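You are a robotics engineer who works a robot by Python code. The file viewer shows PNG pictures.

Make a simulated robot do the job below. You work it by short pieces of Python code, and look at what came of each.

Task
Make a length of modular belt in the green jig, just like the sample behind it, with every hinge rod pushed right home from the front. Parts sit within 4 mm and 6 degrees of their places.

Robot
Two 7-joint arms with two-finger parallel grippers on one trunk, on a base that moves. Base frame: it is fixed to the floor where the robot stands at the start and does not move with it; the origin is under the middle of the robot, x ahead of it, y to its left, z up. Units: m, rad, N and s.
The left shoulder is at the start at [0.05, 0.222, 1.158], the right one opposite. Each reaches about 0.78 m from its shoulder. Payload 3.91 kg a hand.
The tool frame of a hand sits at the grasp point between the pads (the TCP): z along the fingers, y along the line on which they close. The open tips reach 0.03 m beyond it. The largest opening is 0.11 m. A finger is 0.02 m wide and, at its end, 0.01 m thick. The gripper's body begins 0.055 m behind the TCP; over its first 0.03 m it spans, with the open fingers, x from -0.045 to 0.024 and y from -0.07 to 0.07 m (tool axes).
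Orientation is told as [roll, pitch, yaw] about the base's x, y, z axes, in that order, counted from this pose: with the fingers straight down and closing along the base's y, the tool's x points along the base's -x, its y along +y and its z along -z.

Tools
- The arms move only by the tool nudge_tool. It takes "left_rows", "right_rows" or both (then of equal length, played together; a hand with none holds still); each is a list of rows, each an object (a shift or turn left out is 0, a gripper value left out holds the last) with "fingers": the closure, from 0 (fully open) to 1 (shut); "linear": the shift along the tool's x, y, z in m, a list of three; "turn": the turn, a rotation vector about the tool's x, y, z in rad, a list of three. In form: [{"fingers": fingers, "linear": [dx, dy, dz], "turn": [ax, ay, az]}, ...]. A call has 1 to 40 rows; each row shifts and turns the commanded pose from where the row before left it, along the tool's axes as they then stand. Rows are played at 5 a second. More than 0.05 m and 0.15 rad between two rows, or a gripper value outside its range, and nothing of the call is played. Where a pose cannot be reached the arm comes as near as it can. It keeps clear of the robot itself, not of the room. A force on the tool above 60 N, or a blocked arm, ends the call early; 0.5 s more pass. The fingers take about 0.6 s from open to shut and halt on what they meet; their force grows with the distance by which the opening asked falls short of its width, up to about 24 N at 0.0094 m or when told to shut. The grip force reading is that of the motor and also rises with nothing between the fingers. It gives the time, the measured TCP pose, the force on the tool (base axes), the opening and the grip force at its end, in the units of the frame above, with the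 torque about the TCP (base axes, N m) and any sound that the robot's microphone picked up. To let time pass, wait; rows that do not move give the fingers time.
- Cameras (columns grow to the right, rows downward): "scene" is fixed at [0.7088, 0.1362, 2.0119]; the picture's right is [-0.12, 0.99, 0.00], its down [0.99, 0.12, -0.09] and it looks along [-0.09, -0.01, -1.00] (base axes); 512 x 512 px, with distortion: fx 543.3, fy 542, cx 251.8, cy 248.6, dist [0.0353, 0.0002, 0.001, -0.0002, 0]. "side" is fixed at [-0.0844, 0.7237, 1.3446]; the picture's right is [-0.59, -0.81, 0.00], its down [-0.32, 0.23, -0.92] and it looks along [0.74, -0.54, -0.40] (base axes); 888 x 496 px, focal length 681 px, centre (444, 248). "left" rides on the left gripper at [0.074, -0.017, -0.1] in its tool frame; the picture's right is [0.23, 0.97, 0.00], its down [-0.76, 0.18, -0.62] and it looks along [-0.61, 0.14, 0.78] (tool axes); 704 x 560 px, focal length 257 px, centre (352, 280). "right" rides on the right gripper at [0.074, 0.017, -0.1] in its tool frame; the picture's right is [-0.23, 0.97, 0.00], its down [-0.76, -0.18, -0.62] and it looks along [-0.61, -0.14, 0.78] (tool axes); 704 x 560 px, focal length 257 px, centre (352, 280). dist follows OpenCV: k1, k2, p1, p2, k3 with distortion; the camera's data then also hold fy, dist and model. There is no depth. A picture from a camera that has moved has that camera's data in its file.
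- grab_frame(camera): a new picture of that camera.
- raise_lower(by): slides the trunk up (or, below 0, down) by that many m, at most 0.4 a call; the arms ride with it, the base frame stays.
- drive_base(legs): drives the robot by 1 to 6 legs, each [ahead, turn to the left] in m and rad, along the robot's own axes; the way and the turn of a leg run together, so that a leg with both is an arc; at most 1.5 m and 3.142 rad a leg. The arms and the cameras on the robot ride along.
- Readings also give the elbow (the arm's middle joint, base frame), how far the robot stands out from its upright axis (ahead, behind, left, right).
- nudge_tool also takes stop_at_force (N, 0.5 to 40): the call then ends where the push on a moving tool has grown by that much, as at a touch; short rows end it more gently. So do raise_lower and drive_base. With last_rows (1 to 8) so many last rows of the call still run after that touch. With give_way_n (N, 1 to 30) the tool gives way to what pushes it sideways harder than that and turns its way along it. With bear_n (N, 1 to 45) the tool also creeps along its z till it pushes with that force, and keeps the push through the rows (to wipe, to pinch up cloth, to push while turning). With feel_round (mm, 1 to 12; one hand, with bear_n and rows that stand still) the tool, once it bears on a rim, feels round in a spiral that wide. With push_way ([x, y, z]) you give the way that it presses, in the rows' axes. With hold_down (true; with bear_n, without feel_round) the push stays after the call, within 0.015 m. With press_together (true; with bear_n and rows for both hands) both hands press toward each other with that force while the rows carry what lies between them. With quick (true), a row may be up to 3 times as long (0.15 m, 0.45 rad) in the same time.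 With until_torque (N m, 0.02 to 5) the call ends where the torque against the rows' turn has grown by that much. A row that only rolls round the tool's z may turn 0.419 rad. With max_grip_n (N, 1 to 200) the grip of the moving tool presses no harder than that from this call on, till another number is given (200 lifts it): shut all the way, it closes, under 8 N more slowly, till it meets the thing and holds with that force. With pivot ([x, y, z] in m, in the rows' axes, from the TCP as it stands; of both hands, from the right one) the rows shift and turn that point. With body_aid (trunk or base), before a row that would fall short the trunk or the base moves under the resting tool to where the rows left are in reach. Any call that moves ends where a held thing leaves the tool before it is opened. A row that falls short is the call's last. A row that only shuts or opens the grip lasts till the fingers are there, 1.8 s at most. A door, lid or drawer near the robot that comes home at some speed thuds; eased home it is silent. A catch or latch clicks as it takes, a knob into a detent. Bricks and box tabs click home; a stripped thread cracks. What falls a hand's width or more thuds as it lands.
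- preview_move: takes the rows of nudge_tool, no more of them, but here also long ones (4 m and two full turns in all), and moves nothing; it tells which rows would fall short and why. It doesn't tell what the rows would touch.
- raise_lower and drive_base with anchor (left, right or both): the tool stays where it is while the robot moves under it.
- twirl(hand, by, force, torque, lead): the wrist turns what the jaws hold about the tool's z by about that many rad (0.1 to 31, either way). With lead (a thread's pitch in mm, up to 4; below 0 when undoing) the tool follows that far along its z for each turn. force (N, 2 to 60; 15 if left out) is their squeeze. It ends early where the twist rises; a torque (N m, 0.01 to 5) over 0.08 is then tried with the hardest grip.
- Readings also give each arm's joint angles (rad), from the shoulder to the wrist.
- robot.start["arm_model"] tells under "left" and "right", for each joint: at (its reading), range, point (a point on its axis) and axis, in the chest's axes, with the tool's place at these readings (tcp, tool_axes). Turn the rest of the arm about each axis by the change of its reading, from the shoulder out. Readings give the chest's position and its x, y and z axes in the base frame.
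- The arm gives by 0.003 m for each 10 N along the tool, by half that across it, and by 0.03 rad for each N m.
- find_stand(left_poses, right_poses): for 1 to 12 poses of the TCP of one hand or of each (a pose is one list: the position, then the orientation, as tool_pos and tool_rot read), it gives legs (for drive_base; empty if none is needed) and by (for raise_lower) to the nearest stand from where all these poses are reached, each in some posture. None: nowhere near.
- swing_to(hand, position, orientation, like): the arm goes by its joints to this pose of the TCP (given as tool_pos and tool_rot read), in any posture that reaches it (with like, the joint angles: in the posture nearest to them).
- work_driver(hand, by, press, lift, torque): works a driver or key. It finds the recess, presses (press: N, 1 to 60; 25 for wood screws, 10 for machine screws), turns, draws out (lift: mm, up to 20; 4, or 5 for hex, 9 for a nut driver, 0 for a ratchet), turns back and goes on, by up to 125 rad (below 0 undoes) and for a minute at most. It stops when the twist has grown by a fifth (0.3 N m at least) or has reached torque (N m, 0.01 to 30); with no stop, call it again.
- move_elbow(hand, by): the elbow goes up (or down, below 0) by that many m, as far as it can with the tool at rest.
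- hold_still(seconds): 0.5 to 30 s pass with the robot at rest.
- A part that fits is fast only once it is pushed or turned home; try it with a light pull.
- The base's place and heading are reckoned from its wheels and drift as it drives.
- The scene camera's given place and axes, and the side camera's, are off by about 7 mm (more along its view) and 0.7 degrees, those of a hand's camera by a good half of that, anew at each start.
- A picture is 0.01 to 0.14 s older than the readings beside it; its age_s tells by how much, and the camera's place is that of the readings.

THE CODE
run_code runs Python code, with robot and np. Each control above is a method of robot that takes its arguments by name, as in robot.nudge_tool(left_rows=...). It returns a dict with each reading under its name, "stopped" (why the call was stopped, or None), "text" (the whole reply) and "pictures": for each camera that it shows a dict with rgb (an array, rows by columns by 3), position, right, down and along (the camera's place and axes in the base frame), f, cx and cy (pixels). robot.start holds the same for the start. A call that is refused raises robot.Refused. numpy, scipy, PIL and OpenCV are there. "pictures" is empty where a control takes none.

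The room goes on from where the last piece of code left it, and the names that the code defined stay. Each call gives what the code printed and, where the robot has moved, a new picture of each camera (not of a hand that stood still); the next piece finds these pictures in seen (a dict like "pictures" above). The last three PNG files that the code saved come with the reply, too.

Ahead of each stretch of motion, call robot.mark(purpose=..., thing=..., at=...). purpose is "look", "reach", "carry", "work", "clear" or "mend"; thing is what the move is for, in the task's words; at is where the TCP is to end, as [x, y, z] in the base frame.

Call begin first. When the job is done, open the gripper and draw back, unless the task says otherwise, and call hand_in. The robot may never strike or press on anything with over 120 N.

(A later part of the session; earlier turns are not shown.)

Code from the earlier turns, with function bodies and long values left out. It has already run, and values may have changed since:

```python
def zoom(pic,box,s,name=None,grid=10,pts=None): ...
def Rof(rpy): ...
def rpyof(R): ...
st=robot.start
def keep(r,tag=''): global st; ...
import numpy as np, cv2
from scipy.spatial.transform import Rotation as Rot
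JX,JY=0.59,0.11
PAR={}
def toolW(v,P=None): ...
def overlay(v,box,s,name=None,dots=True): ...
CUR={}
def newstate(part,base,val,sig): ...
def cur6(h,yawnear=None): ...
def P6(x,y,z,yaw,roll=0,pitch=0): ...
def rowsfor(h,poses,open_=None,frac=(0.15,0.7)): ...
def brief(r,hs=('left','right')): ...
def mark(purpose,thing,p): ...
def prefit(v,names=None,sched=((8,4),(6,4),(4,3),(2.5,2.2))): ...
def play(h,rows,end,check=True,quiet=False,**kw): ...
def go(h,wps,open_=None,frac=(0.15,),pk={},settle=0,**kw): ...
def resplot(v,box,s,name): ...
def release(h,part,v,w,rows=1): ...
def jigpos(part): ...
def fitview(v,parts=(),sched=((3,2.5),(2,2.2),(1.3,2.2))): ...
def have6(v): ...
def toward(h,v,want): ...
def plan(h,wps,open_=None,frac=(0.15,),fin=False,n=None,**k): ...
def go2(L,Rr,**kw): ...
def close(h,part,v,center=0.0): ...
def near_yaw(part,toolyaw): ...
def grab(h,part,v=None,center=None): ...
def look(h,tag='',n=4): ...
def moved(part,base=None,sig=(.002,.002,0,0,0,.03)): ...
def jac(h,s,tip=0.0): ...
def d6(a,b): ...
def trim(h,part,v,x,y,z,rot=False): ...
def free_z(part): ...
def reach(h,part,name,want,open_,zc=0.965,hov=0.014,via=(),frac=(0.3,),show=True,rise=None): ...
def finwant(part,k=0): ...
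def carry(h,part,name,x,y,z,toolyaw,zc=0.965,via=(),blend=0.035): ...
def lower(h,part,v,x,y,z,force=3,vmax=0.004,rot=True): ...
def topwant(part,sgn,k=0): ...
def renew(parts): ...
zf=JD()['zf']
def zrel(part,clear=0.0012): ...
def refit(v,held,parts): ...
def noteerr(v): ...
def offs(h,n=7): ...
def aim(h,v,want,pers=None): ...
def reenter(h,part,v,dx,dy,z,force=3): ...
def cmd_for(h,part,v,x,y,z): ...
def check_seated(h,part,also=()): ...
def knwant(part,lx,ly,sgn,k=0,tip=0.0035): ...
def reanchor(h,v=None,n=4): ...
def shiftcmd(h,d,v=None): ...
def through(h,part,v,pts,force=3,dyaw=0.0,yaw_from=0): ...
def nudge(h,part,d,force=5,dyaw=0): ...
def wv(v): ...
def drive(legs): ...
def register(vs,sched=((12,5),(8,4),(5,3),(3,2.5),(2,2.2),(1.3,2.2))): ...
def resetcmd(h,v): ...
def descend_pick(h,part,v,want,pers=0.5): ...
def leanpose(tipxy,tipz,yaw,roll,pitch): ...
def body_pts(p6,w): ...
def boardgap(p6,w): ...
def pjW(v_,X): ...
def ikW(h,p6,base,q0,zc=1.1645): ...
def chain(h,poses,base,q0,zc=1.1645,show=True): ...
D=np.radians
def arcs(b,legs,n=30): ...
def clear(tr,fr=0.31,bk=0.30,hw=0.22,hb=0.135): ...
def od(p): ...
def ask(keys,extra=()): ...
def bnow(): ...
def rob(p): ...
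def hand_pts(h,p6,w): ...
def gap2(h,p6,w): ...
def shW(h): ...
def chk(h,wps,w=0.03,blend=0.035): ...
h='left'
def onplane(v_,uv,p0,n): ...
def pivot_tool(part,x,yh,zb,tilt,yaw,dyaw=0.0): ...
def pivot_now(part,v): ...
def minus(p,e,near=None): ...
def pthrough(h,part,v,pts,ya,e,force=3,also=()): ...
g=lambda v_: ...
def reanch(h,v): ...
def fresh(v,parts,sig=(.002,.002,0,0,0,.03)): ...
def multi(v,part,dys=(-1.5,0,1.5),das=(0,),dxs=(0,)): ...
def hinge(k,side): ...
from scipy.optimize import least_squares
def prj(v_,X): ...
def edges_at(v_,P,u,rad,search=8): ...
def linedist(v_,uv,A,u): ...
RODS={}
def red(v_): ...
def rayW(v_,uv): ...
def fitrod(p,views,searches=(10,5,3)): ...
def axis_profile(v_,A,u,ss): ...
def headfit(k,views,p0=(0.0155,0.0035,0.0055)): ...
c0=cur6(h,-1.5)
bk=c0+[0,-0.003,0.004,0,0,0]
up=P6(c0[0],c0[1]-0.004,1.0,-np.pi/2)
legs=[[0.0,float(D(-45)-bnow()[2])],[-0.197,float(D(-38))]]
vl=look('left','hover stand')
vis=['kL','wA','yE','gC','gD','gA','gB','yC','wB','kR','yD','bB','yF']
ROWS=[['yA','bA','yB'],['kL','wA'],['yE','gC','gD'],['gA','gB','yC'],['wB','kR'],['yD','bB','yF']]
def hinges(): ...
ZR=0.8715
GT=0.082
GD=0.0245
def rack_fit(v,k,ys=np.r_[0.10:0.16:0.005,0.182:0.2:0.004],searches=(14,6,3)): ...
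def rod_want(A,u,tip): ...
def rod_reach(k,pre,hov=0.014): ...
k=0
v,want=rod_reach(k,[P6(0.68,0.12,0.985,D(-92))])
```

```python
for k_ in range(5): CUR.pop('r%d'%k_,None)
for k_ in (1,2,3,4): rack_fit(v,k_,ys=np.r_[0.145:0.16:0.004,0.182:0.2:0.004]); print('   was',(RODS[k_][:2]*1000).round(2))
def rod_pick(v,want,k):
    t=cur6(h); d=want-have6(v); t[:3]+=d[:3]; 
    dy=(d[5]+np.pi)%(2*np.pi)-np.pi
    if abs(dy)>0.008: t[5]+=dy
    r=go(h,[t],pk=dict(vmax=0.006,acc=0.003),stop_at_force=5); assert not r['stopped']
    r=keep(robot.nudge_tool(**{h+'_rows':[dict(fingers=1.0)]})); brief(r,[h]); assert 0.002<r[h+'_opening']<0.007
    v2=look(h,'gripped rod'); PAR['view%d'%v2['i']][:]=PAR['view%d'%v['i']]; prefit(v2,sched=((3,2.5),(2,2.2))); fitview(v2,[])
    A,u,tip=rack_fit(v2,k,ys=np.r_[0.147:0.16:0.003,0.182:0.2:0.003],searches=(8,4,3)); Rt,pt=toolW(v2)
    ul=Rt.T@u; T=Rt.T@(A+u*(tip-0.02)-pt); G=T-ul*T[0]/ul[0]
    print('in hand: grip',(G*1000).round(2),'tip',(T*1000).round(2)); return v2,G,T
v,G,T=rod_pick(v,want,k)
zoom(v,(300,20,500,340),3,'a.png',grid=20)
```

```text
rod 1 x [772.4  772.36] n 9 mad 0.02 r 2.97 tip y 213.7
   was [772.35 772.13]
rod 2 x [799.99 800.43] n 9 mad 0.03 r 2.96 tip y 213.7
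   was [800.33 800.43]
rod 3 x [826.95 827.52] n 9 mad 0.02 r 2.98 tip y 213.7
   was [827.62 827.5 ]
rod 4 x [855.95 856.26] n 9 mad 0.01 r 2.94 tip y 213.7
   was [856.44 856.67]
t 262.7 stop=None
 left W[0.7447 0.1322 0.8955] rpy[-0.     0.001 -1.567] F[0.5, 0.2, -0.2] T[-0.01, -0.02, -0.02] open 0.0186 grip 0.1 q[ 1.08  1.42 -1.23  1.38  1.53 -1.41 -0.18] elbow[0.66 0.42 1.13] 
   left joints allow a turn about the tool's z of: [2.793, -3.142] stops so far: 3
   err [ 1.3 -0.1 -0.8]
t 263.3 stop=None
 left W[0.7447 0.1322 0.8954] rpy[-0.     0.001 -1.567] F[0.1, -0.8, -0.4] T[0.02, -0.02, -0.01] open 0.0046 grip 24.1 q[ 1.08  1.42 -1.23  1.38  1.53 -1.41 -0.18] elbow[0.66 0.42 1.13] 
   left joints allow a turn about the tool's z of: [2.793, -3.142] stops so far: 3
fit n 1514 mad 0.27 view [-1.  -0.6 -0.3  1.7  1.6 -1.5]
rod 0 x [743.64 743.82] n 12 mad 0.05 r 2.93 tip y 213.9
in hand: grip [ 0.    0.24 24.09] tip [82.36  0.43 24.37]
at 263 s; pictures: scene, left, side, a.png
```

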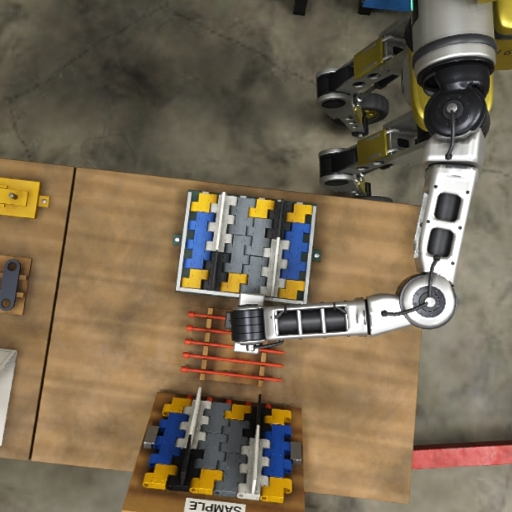

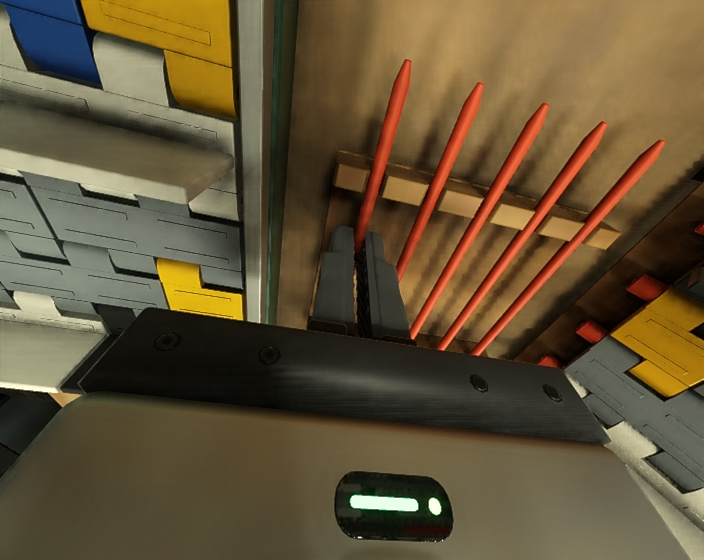

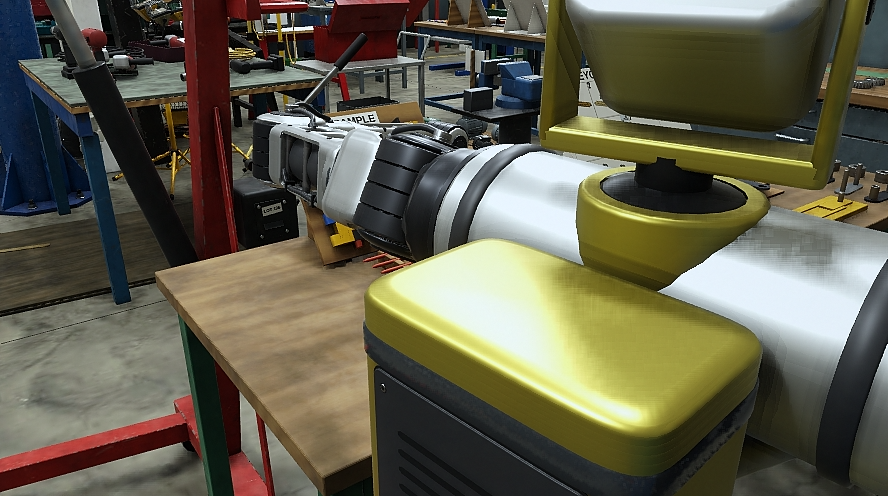

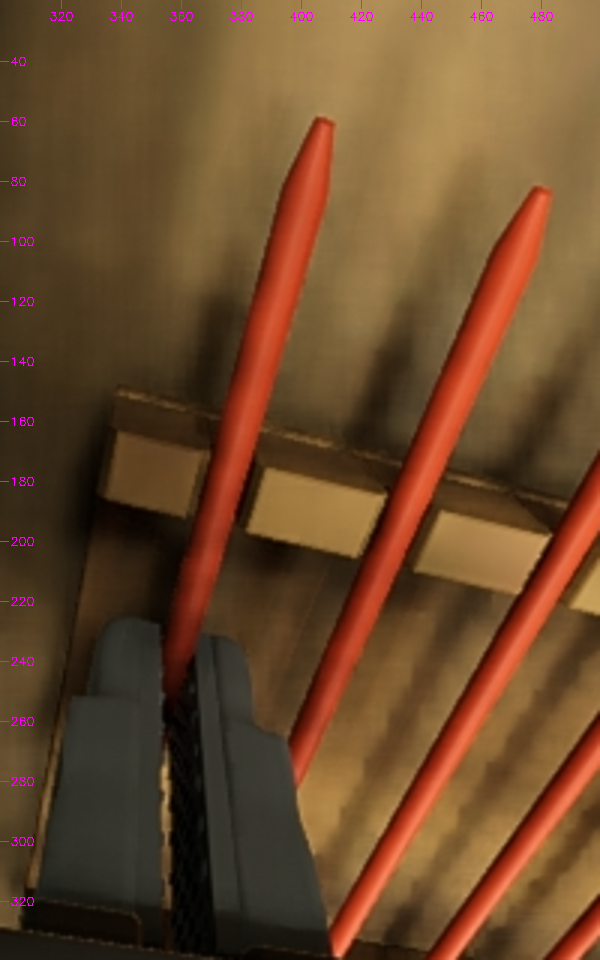

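```python
ZH=0.0067
def rod_tool(G,T,tip):
    """tool pose (W) that puts the held rod along +x with its tip at jig coords tip (mm)"""
    ul=(T-G)/np.linalg.norm(T-G); R=Rof([0,0,-np.pi]); a=R@ul; ax=np.cross(a,[1,0,0]); R=Rot.from_rotvec(ax).as_matrix()@R
    p=np.array([JX,JY,zf])+np.array(tip)/1000-R@T; e=rpyof(R); e[2]=e[2]-2*np.pi*(e[2]>0); return np.r_[p,e]
def held_rod(v,G,T):
    Rt,pt=toolW(v); G=G.copy(); T=T.copy()
    for search in (6,3):
        A=pt+Rt@G; u=Rt@(T-G); L=np.linalg.norm(u); u/=L
        obs=[e for e in (edges_at(v,A+u*s,u,0.003,search) for s in np.arange(0.016,min(L-0.012,0.07),0.003)) if e is not None]
        def fun(q):
            A=pt+Rt@[G[0],q[0],G[2]]; B=pt+Rt@[T[0],q[1],T[2]]; u=(B-A)/np.linalg.norm(B-A)
            return np.array([linedist(v,e,A,u).mean()*1000 for e in obs])
        s=least_squares(fun,[G[1],T[1]],loss='soft_l1',f_scale=0.2,x_scale=1e-3); G[1],T[1]=s.x
    A=pt+Rt@G; u=Rt@(T-G); L=np.linalg.norm(u); u/=L
    ss=np.arange(L-0.012,L+0.008,0.0001); pr=axis_profile(v,A,u,ss); tl=ss[np.argmax(~(pr>0.075))]
    rad=np.median([abs(np.diff(linedist(v,e,A,u)))/2 for e in obs]); tipW=(pt+Rt@T-[JX,JY,zf])*1000
    print('held rod y',(np.array([G[1],T[1]])*1000).round(2),'n',len(obs),'r %.2f'%(rad*1000),'seen length %.1f of %.1f'%(tl*1000,L*1000),'\n tip at',tipW.round(2),'dir mrad',(u[1:]*1000).round(1))
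    return G,T,tipW
FRONT=['yA','kL','yE','gA','wB','yD']
def hinge_y(i): return hinge(FRONT[i+1],1)[0],hinge(FRONT[i],-1)[0]
def rod_carry(i,G,T,e=(0,0,0)):
    yh=np.mean(hinge_y(i)); tg=rod_tool(G,T,(-110.5,yh,ZH*1000)); tg[:3]-=np.array(e)/1000
    c0=cur6(h,-1.5); up=c0.copy(); up[2]=0.978; ov=tg.copy(); ov[2]=0.978; ov[0]-=0.006
    chk(h,[up,ov,tg],0.006,blend=0.035); mark('carry','hinge rod',rod_tool(G,T,(-36,yh,6.7)))
    r=go(h,[up,ov,tg],pk=dict(blend=0.035,fin=True))
    v=look(h,'hover hole'); prefit(v,sched=((6,3),(4,3),(2.5,2.2))); fitview(v,[]); print('e',(d6(v['cmd'],have6(v))*1000).round(1))
    return v
i=0
v=rod_carry(i,G,T)
G,T,tipW=held_rod(v,G,T); print(hinge_y(i))
overlay(v,(100,0,704,330),1.9,'a.png')
```

```text
rows 17 wd 0.239..0.473 board gap 0.093
t 267.7 stop=None
 left W[0.3967 0.1921 0.9081] rpy[-0.004  0.006 -3.135] F[-0.4, 0.1, -0.2] T[0.02, 0.03, 0.05] open 0.0046 grip 24.0 q[ 1.15  1.12 -1.38  2.42  1.31 -1.59 -0.41] elbow[0.64 0.34 1.1 ] 
   left joints allow a turn about the tool's z of: [2.618, -3.491] stops so far: 3
   err [-0.3  0.5 -1.6]
fit n 750 mad 0.36 view [-0.9  0.   0.6  1.3 -1.2  1.4]
e [-1.   0.7 -0.6  5.6 -3.7  5. ]
held rod y [0.26 0.21] n 18 r 2.89 seen length 83.0 of 82.4 
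 tip at [-111.42   82.9     6.4 ] dir mrad [8.  3.7]
(np.float64(81.56), np.float64(81.26))
at 268 s; pictures: scene, left, side, a.png
```

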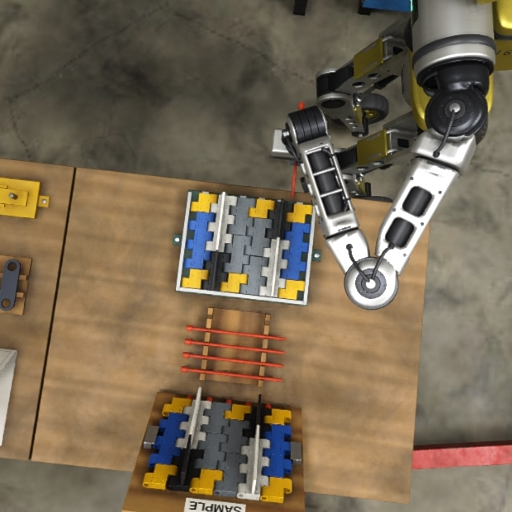

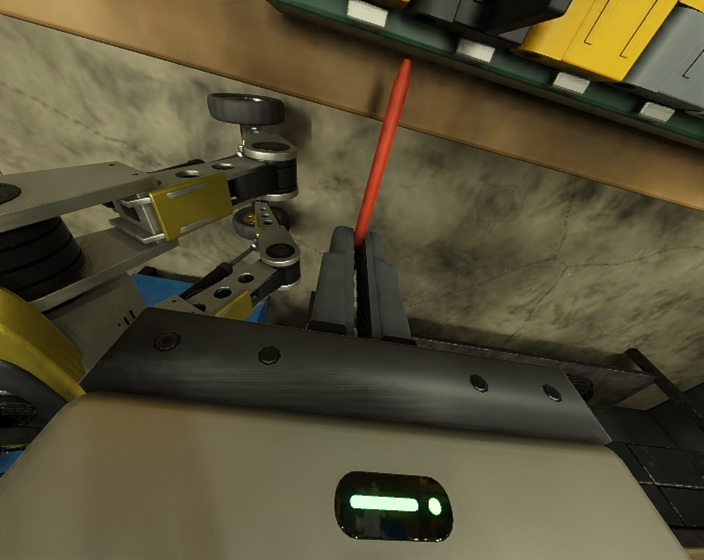

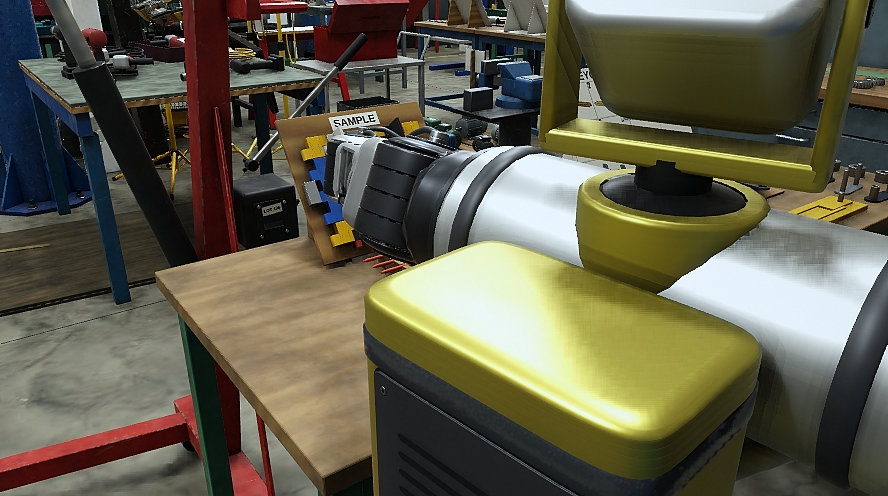

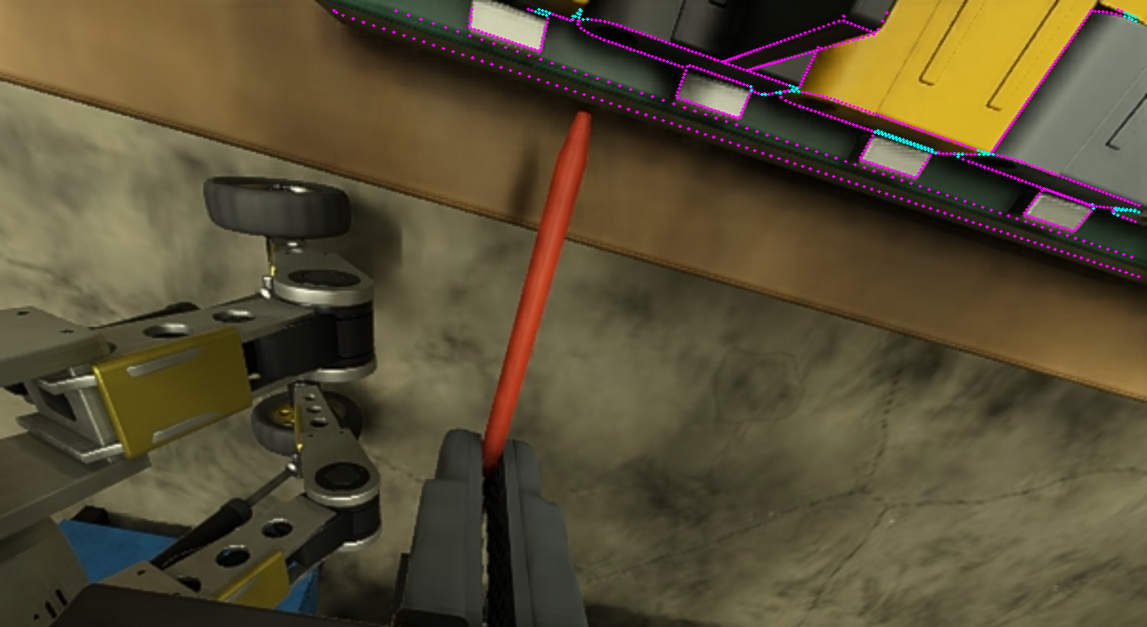

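```python
def rod_step(v,G,T,i,xs,force=4,rot=True,gain=1.0):
    """advance the held rod so that its tip passes jig x = xs (mm) on the hinge line"""
    Rt,pt=toolW(v); u=Rt@(T-G); u/=np.linalg.norm(u); tip=(pt+Rt@T-[JX,JY,zf])*1000; yh=np.mean(hinge_y(i))
    c=cur6(h); t=c.copy(); L=np.linalg.norm(T-G)*1000; dtip=np.zeros(3)
    if rot and abs(u[1])>0.004: t[5]-=0.8*u[1]; dtip[1]-=0.8*u[1]*L
    t[1]+=gain*(yh-tip[1]-dtip[1])/1000; t[2]+=gain*(ZH*1000-tip[2])/1000
    ps=[]
    for x in xs: q=t.copy(); q[0]=c[0]+(x-tip[0])/1000; ps.append(q)
    print('corr',((ps[0]-c)*1000).round(1))
    rows,end=rowsfor(h,ps); r=play(h,rows,end,stop_at_force=force)
    v2=look(h,'rod in'); PAR['view%d'%v2['i']][:]=PAR['view%d'%v['i']]; prefit(v2,sched=((3,2.5),(2,2.2))); fitview(v2,[]); print('e',(d6(v2['cmd'],have6(v2))*1000).round(1))
    return v2,r
v,r=rod_step(v,G,T,i,[-108,-104.5,-102.3])
G,T,tipW=held_rod(v,G,T)
zoom(g(v),(330,0,520,130),6,'a.png',grid=20,pts=prj(v,np.array([[JX-0.1005,JY+hinge_y(i)[0]/1000,zf+ZH]])))
```

```text
corr [ 3.4 -1.   0.3  0.   0.  -6.4]
t 268.6 stop=None
 left W[0.4072 0.1909 0.9103] rpy[-0.006  0.006  3.138] F[-0.7, -0.1, -0.1] T[0.0, 0.02, 0.0] open 0.0046 grip 23.9 q[ 1.15  1.16 -1.37  2.42  1.32 -1.58 -0.47] elbow[0.64 0.35 1.1 ] 
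   left joints allow a turn about the tool's z of: [2.443, -3.491] stops so far: 3
   err [1.  0.3 0.3]
fit n 1088 mad 0.33 view [-0.7  0.1 -0.1 -2.8 -2.2  3.5]
e [ 0.2  0.5  0.   2.9 -4.4  3.7]
held rod y [0.29 0.18] n 18 r 2.90 seen length 83.2 of 82.4 
 tip at [-101.12   81.06    7.36] dir mrad [1.1 4.4]
at 269 s; pictures: scene, left, side, a.png
```

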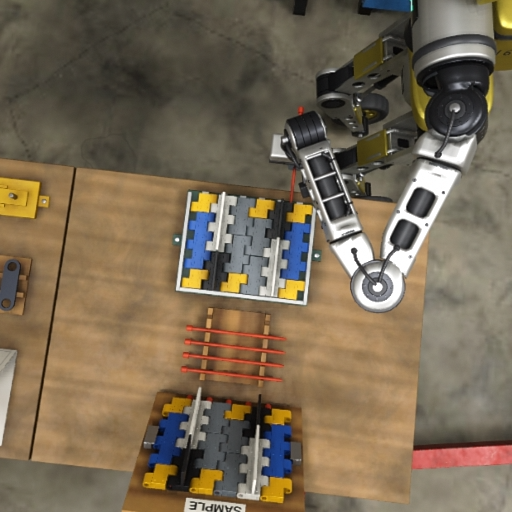

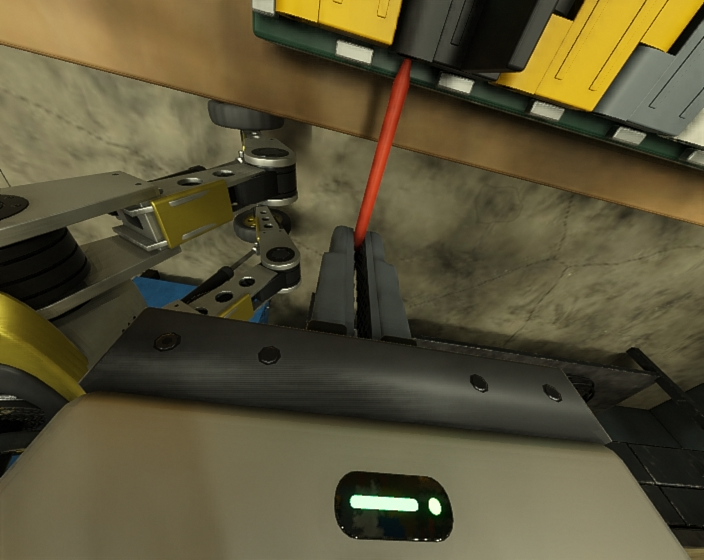

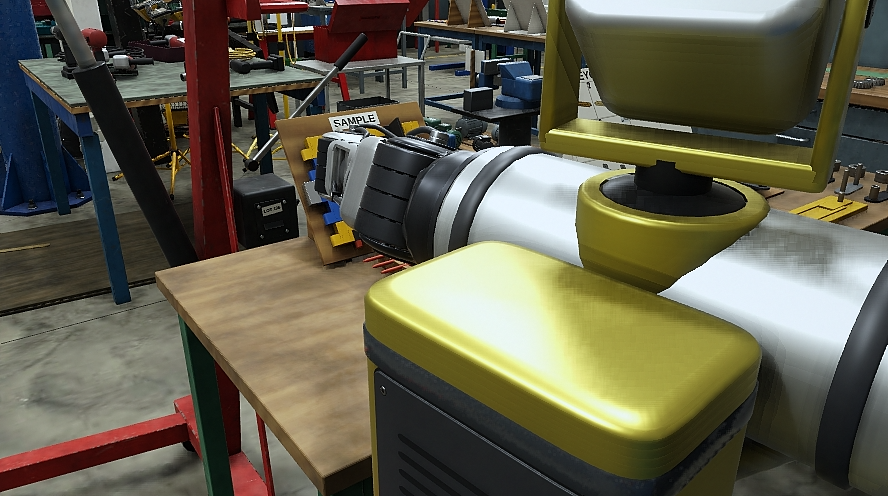

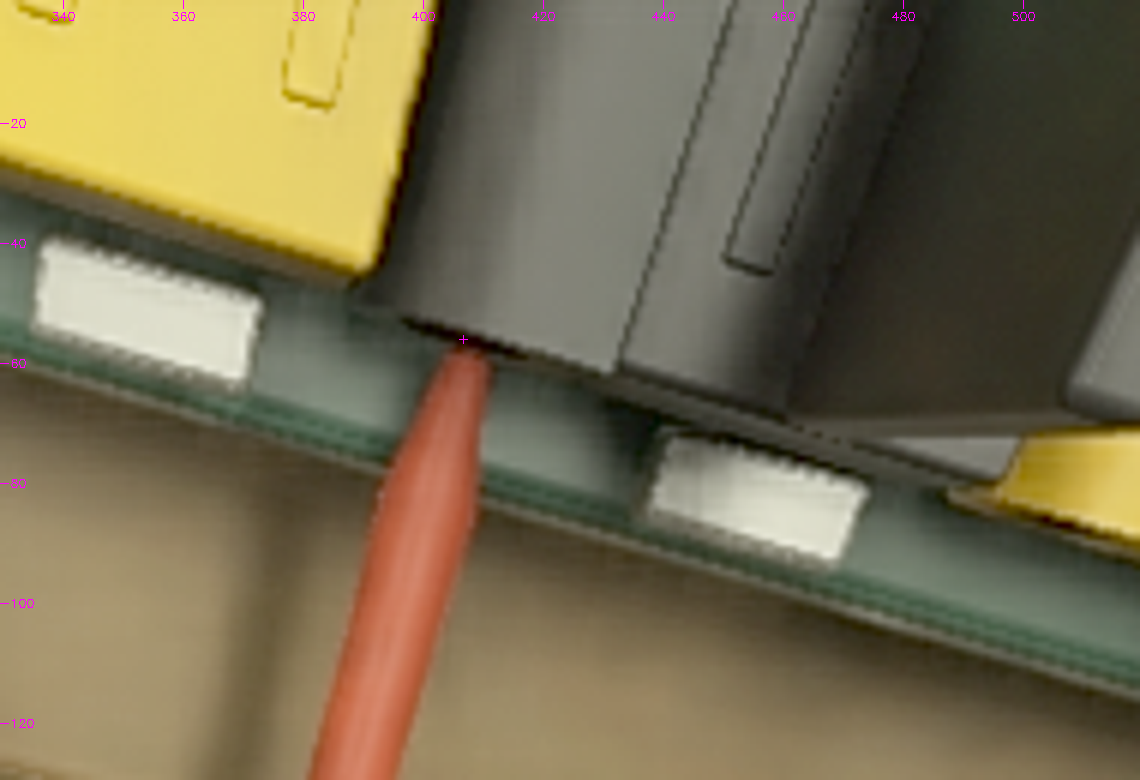

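```python
mark('work','hinge rod',rod_tool(G,T,(-36,81.4,6.7)))
v,r=rod_step(v,G,T,i,list(np.linspace(-97,-36,14)),force=6,gain=0.8)
print(r[h+'_wrist_force'])
Rt,pt=toolW(v); print('tip',((pt+Rt@T-[JX,JY,zf])*1000).round(1),'grip',((pt+Rt@G-[JX,JY,zf])*1000).round(1))
overlay(v,(200,0,620,330),2.6,'a.png')
```

```text
corr [ 4.1  0.3 -0.5  0.   0.   0. ]
t 271.8 stop=None
 left W[0.4712 0.19   0.908 ] rpy[-0.006  0.006  3.138] F[-0.4, 0.9, 0.4] T[-0.01, -0.03, 0.01] open 0.0046 grip 24.2 q[ 1.13  1.37 -1.34  2.35  1.36 -1.49 -0.73] elbow[0.66 0.41 1.13] 
   left joints allow a turn about the tool's z of: [2.269, -3.665] stops so far: 3
   err [-0.1 -1.  -1.4]
fit n 1946 mad 0.46 view [-0.6  1.4  0.5 -7.2 -2.9  0.2]
e [-1.   0.5 -1.  -1.2 -5.3  0.4]
[-0.4, 0.9, 0.4]
tip [-37.1  80.9   5.9] grip [-119.5   81.1    5.5]
at 272 s; pictures: scene, left, side, a.png
```

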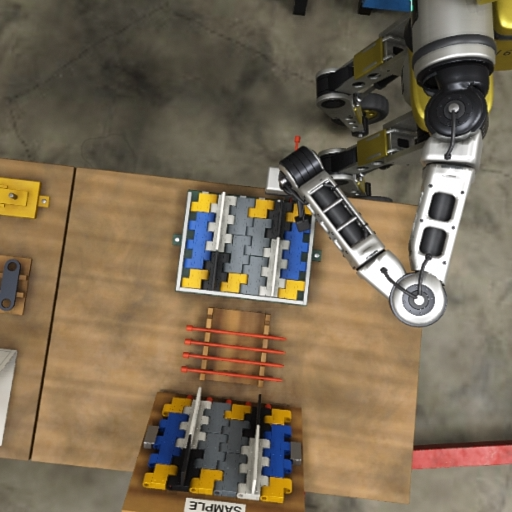

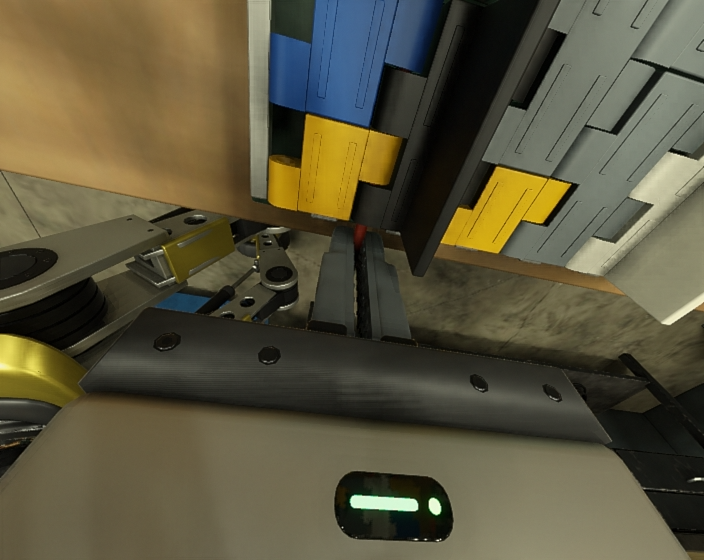

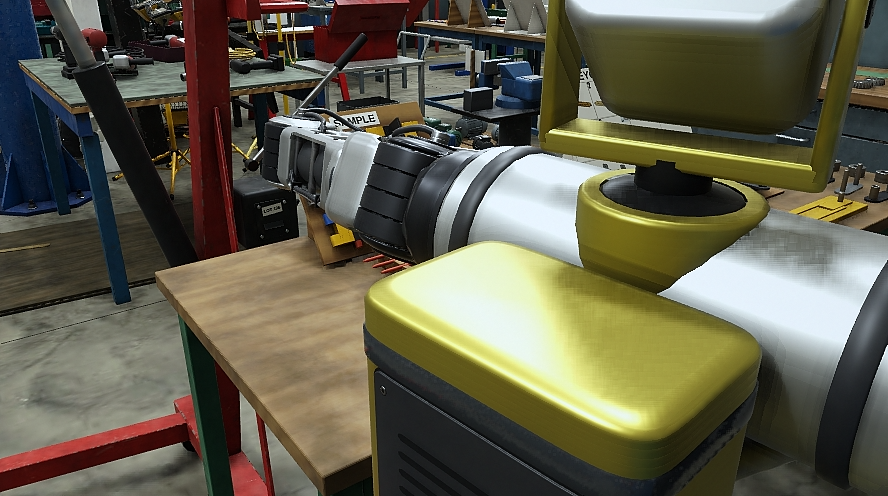

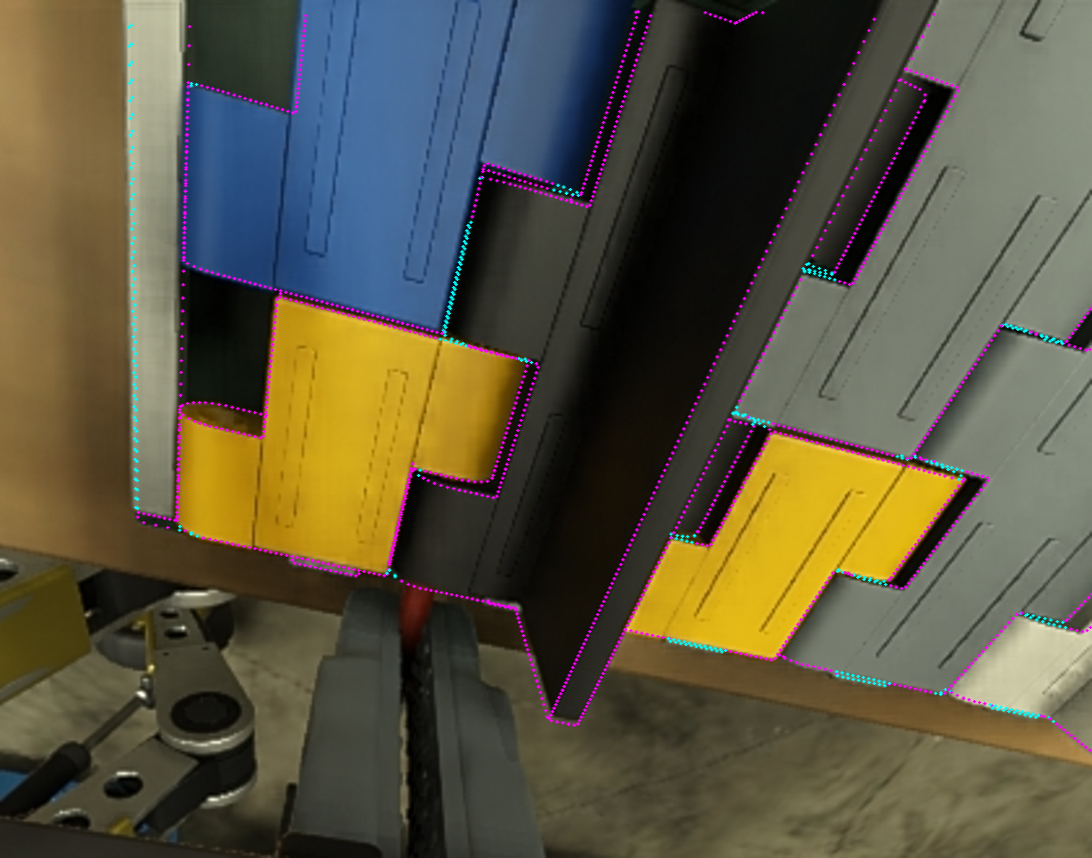

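```python
RL=0.2077
def rod_back(v,G,T,i):
    Rt,pt=toolW(v); tip=(pt+Rt@T-[JX,JY,zf]); tcp=pt-[JX,JY,zf]; c=cur6(h)
    t=c.copy(); t[0]+=(tip[0]-RL-0.017)-tcp[0]; t[2]+=0.0272-tcp[2]
    mark('reach','hinge rod head',t)
    rows,end=plan(h,[t]); rows=[dict(fingers=float(1-0.023/0.11))]+rows+[{},dict(fingers=1.0)]
    r=play(h,rows,end,stop_at_force=None) if False else play(h,rows,end)
    v2=look(h,'hover behind'); PAR['view%d'%v2['i']][:]=PAR['view%d'%v['i']]*[1,1,1,0.3,0.3,0.3]
    return v2,tip
v,tip=rod_back(v,G,T,i)
print('tcp',((have6(v)[:3]-[JX,JY,zf])*1000).round(1))
pts=prj(v,np.array([[JX+tip[0]-RL+d,JY+0.0812,zf+0.0061-0.022*(0.1-tip[0]*0-(tip[0]-RL+d)-0.2)] for d in (0,0.011,0.04,0.07)]))
zoom(v,(300,0,500,320),3.2,'a.png',grid=20,pts=pts)
```

```text
t 274.3 stop=None
 left W[0.3291 0.1909 0.907 ] rpy[-0.003  0.006  3.141] F[0.0, -0.2, -0.4] T[0.0, 0.02, 0.01] open 0.0000 grip 16.5 q[ 1.16  0.83 -1.41  2.4   1.27 -1.68 -0.18] elbow[0.6  0.27 1.07] 
   left joints allow a turn about the tool's z of: [2.793, -3.316] stops so far: 3
   err [-0.1 -0.  -0.1]
tcp [-261.4   82.2   28.5]
at 274 s; pictures: scene, left, side, a.png
```

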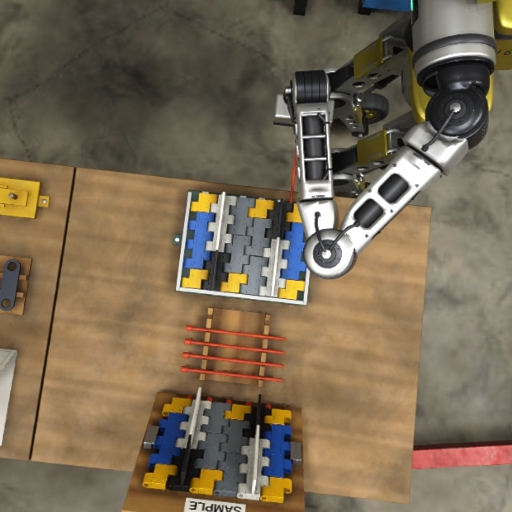

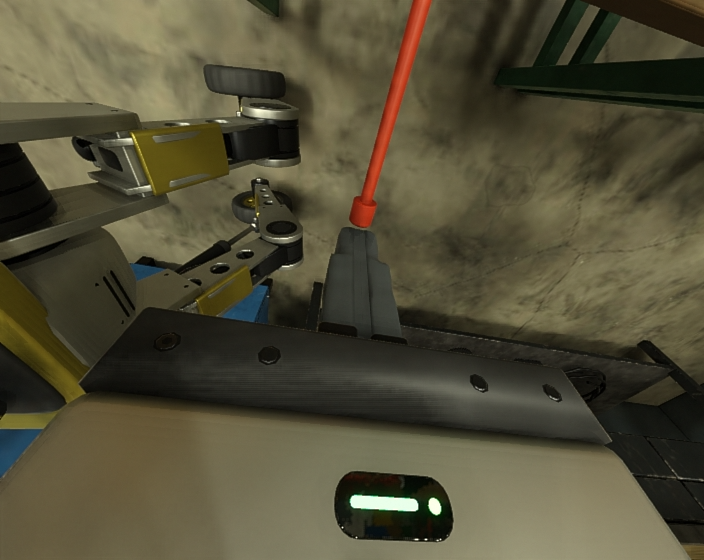

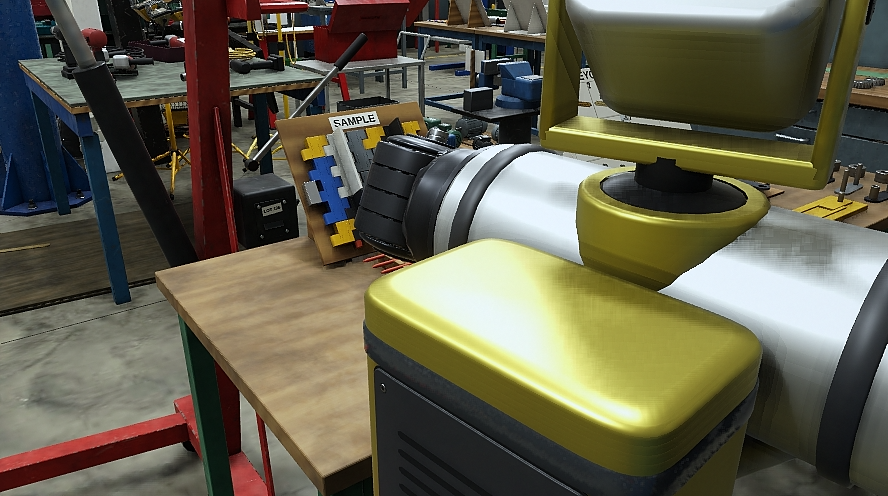

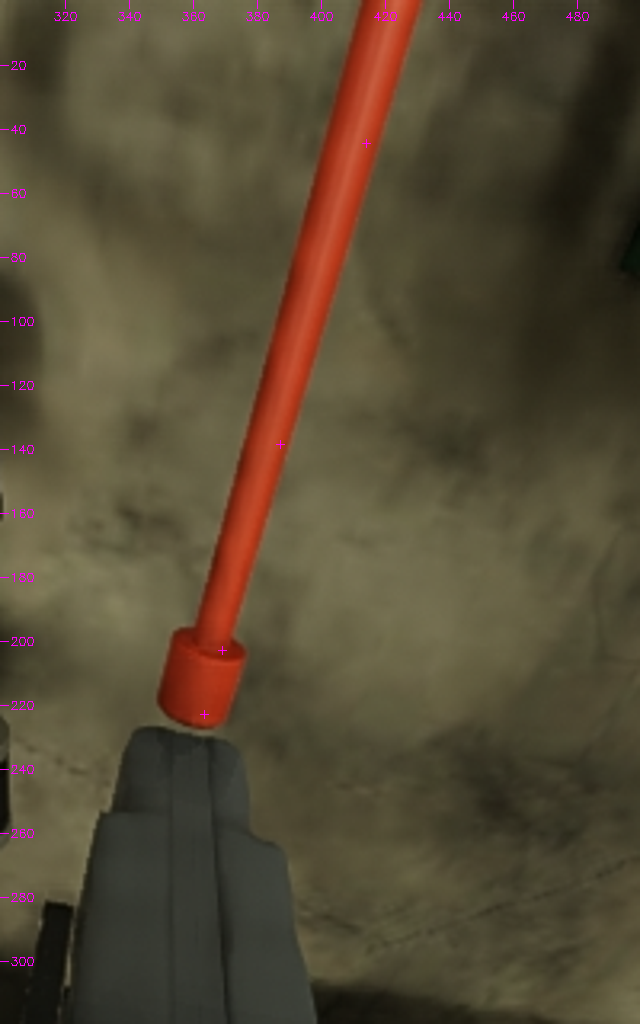

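```python
def rod_push(v,i,xend=-124.0,force=8,dz=2.7):
    c=cur6(h); tcp=(have6(v)[:3]-[JX,JY,zf])*1000; yh=np.mean(hinge_y(i)); ps=[]
    for x in np.linspace(tcp[0]+6,xend,14):
        f_=np.clip((x-tcp[0]-7)/55,0,1); ps.append(c+np.array([x-tcp[0],0.6*(yh-tcp[1])*f_,dz*f_,0,0,0])/1000)
    mark('work','hinge rod',c+[(-121-tcp[0])/1000,0,0.003,0,0,0])
    rows,end=rowsfor(h,ps); r=play(h,rows,end,stop_at_force=force)
    v2=look(h,'rod pushed'); prefit(v2,sched=((5,3),(3,2.5),(2,2.2))); fitview(v2,[]); print('tcp',((have6(v2)[:3]-[JX,JY,zf])*1000).round(1)); return v2,r
v,r=rod_push(v,i)
overlay(v,(200,0,620,330),2.6,'a.png')
```

```text
t 280.2 stop=None
 left W[0.4667 0.1891 0.9108] rpy[-0.002  0.007  3.141] F[0.7, 1.1, -0.3] T[0.01, -0.02, 0.01] open 0.0000 grip 16.3 q[ 1.12  1.35 -1.33  2.35  1.36 -1.5  -0.71] elbow[0.66 0.4  1.13] 
   left joints allow a turn about the tool's z of: [2.269, -3.665] stops so far: 3
   err [ 0.1 -1.4  1. ]
fit n 1804 mad 0.47 view [-1.1  0.2 -1.1 -4.3 -2.7  2.3]
tcp [-124.7   79.8   31.3]
at 280 s; pictures: scene, left, side, a.png
```

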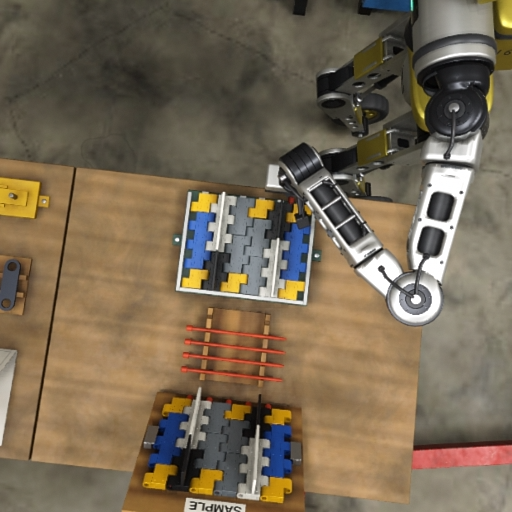

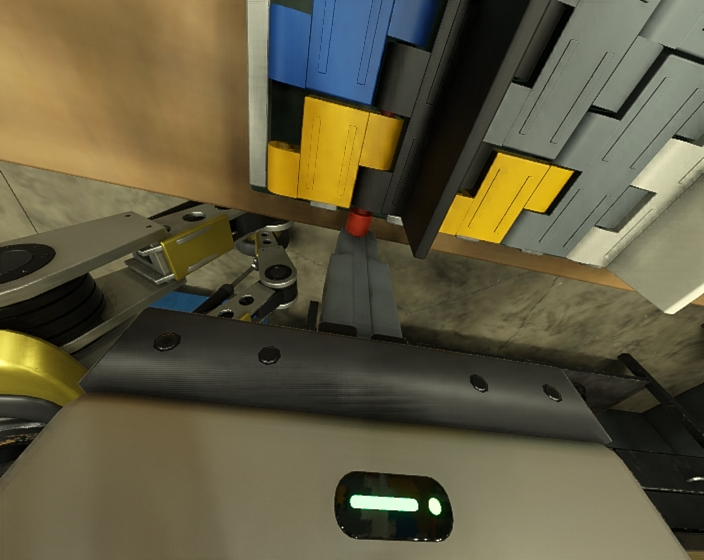

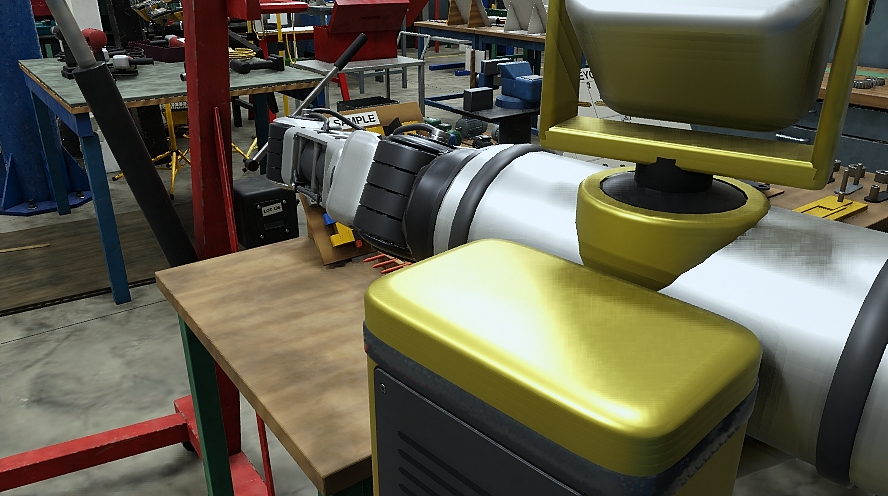

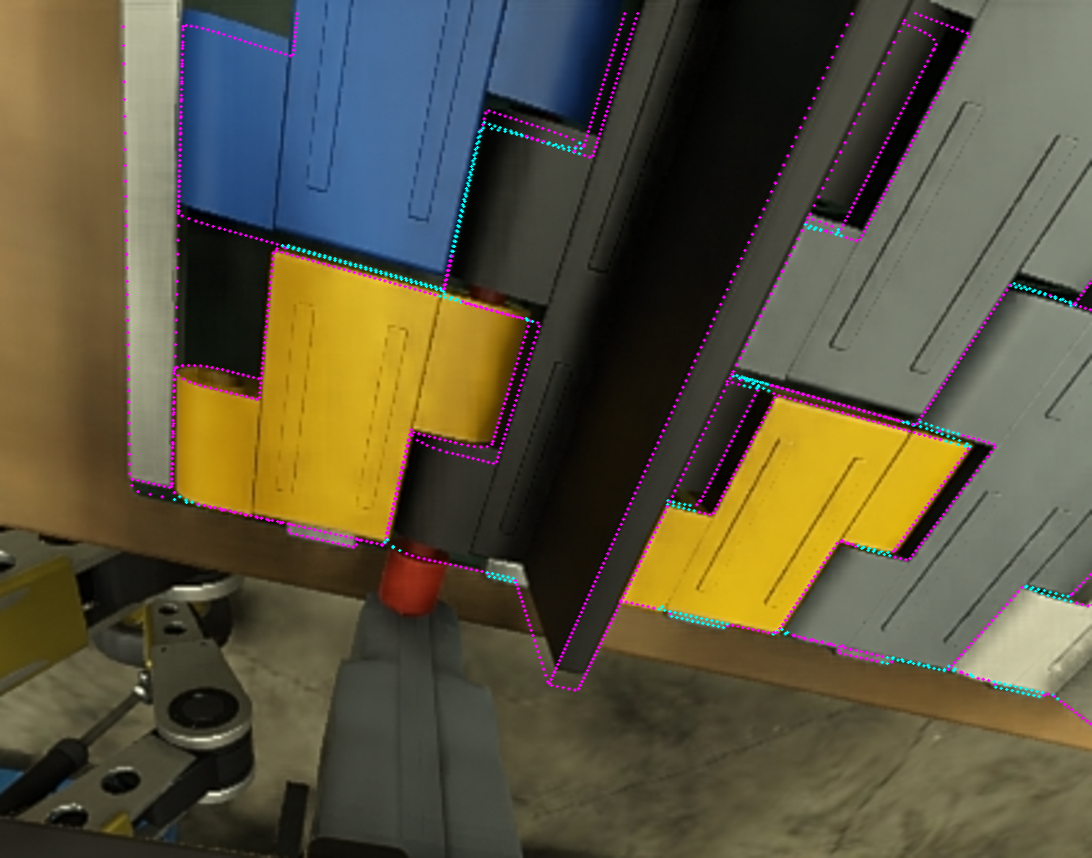

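```python
def rod_home(n=8,step=1.4,force=12):
    c=cur6(h); ps=[c+np.array([step*(j+1)/1000,0,0,0,0,0]) for j in range(n)]
    rows,end=rowsfor(h,ps); r=play(h,rows,end,stop_at_force=force)
    print([l for l in r['text'].split('\n') if 'sound' in l.lower() or 'click' in l.lower() or 'heard' in l.lower()])
    v2=look(h,'rod home'); prefit(v2,sched=((5,3),(3,2.5),(2,2.2))); fitview(v2,[]); print('tcp',((have6(v2)[:3]-[JX,JY,zf])*1000).round(1)); return v2,r
v,r=rod_home()
print(r['text'])
zoom(g(v),(280,80,480,280),5,'a.png',grid=20)
```

```text
t 282.4 stop=stopped in row 8 (left hand): the force on the tool changed by as much as was asked; the commanded pose now lies on the row's line, as far along as the tool got
 left W[0.472  0.1902 0.9109] rpy[-0.003 -0.008  3.135] F[-2.9, 0.6, 1.2] T[0.02, 0.08, 0.0] open 0.0000 grip 16.5 q[ 1.11  1.38 -1.32  2.35  1.38 -1.48 -0.75] elbow[0.66 0.41 1.13] 
   left joints allow a turn about the tool's z of: [2.269, -3.665] stops so far: 3 stopped in row 8 (left hand): the force on the tool changed by as much as was asked; the commanded pose now lies on the row's line, as far along as the tool got
   err [ 0.  -0.3  1.1]
[]
fit n 1731 mad 0.46 view [-2.  -0.1 -1.  -5.2 -2.4  6.4]
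tcp [-120.8   80.7   31.1]
time_s: 282.4
left_tool_pos: [0.464, 0.1979, 0.9115]
left_tool_rot: [-0.003, -0.009, -3.128]
left_wrist_force: [-2.9, 0.6, 1.2]
left_ft_torque: [0.02, 0.08, 0.0]
left_opening: 0.0
left_grasp_force: 16.5
left_joint angles: [1.114, 1.382, -1.325, 2.349, 1.375, -1.48, -0.747]
left_elbow: [0.6606, 0.4083, 1.13]
right_tool_pos: [-0.0309, 0.1269, 1.0205]
right_tool_rot: [0.001, 0.002, 2.872]
right_wrist_force: [0.4, -0.3, -0.9]
right_ft_torque: [0.0, 0.0, -0.02]
right_opening: 0.0277
right_grasp_force: 0.1
right_joint angles: [1.496, 1.117, -1.258, 2.41, -1.408, 1.761, 0.159]
right_elbow: [-0.3104, 0.1792, 1.1548]
left joints allow a turn about the tool's z of: [2.269, -3.665]
trunk travel left (down, up): [-0.4, 0.082]
robot x, y, heading: [0.139, 0.4496, -1.415]
stands out: [0.362, 0.293, 0.574, 0.544]
chest position: [0.137, 0.4475, 1.1582]
chest axes: [[0.1546, -0.988, 0.0001], [0.988, 0.1546, 0.0004], [-0.0005, 0.0001, 1.0]]
stops so far: 3
stopped in row 8 (left hand): the force on the tool changed by as much as was asked; the commanded pose now lies on the row's line, as far along as the tool got
at 282 s; pictures: scene, left, side, a.png
```

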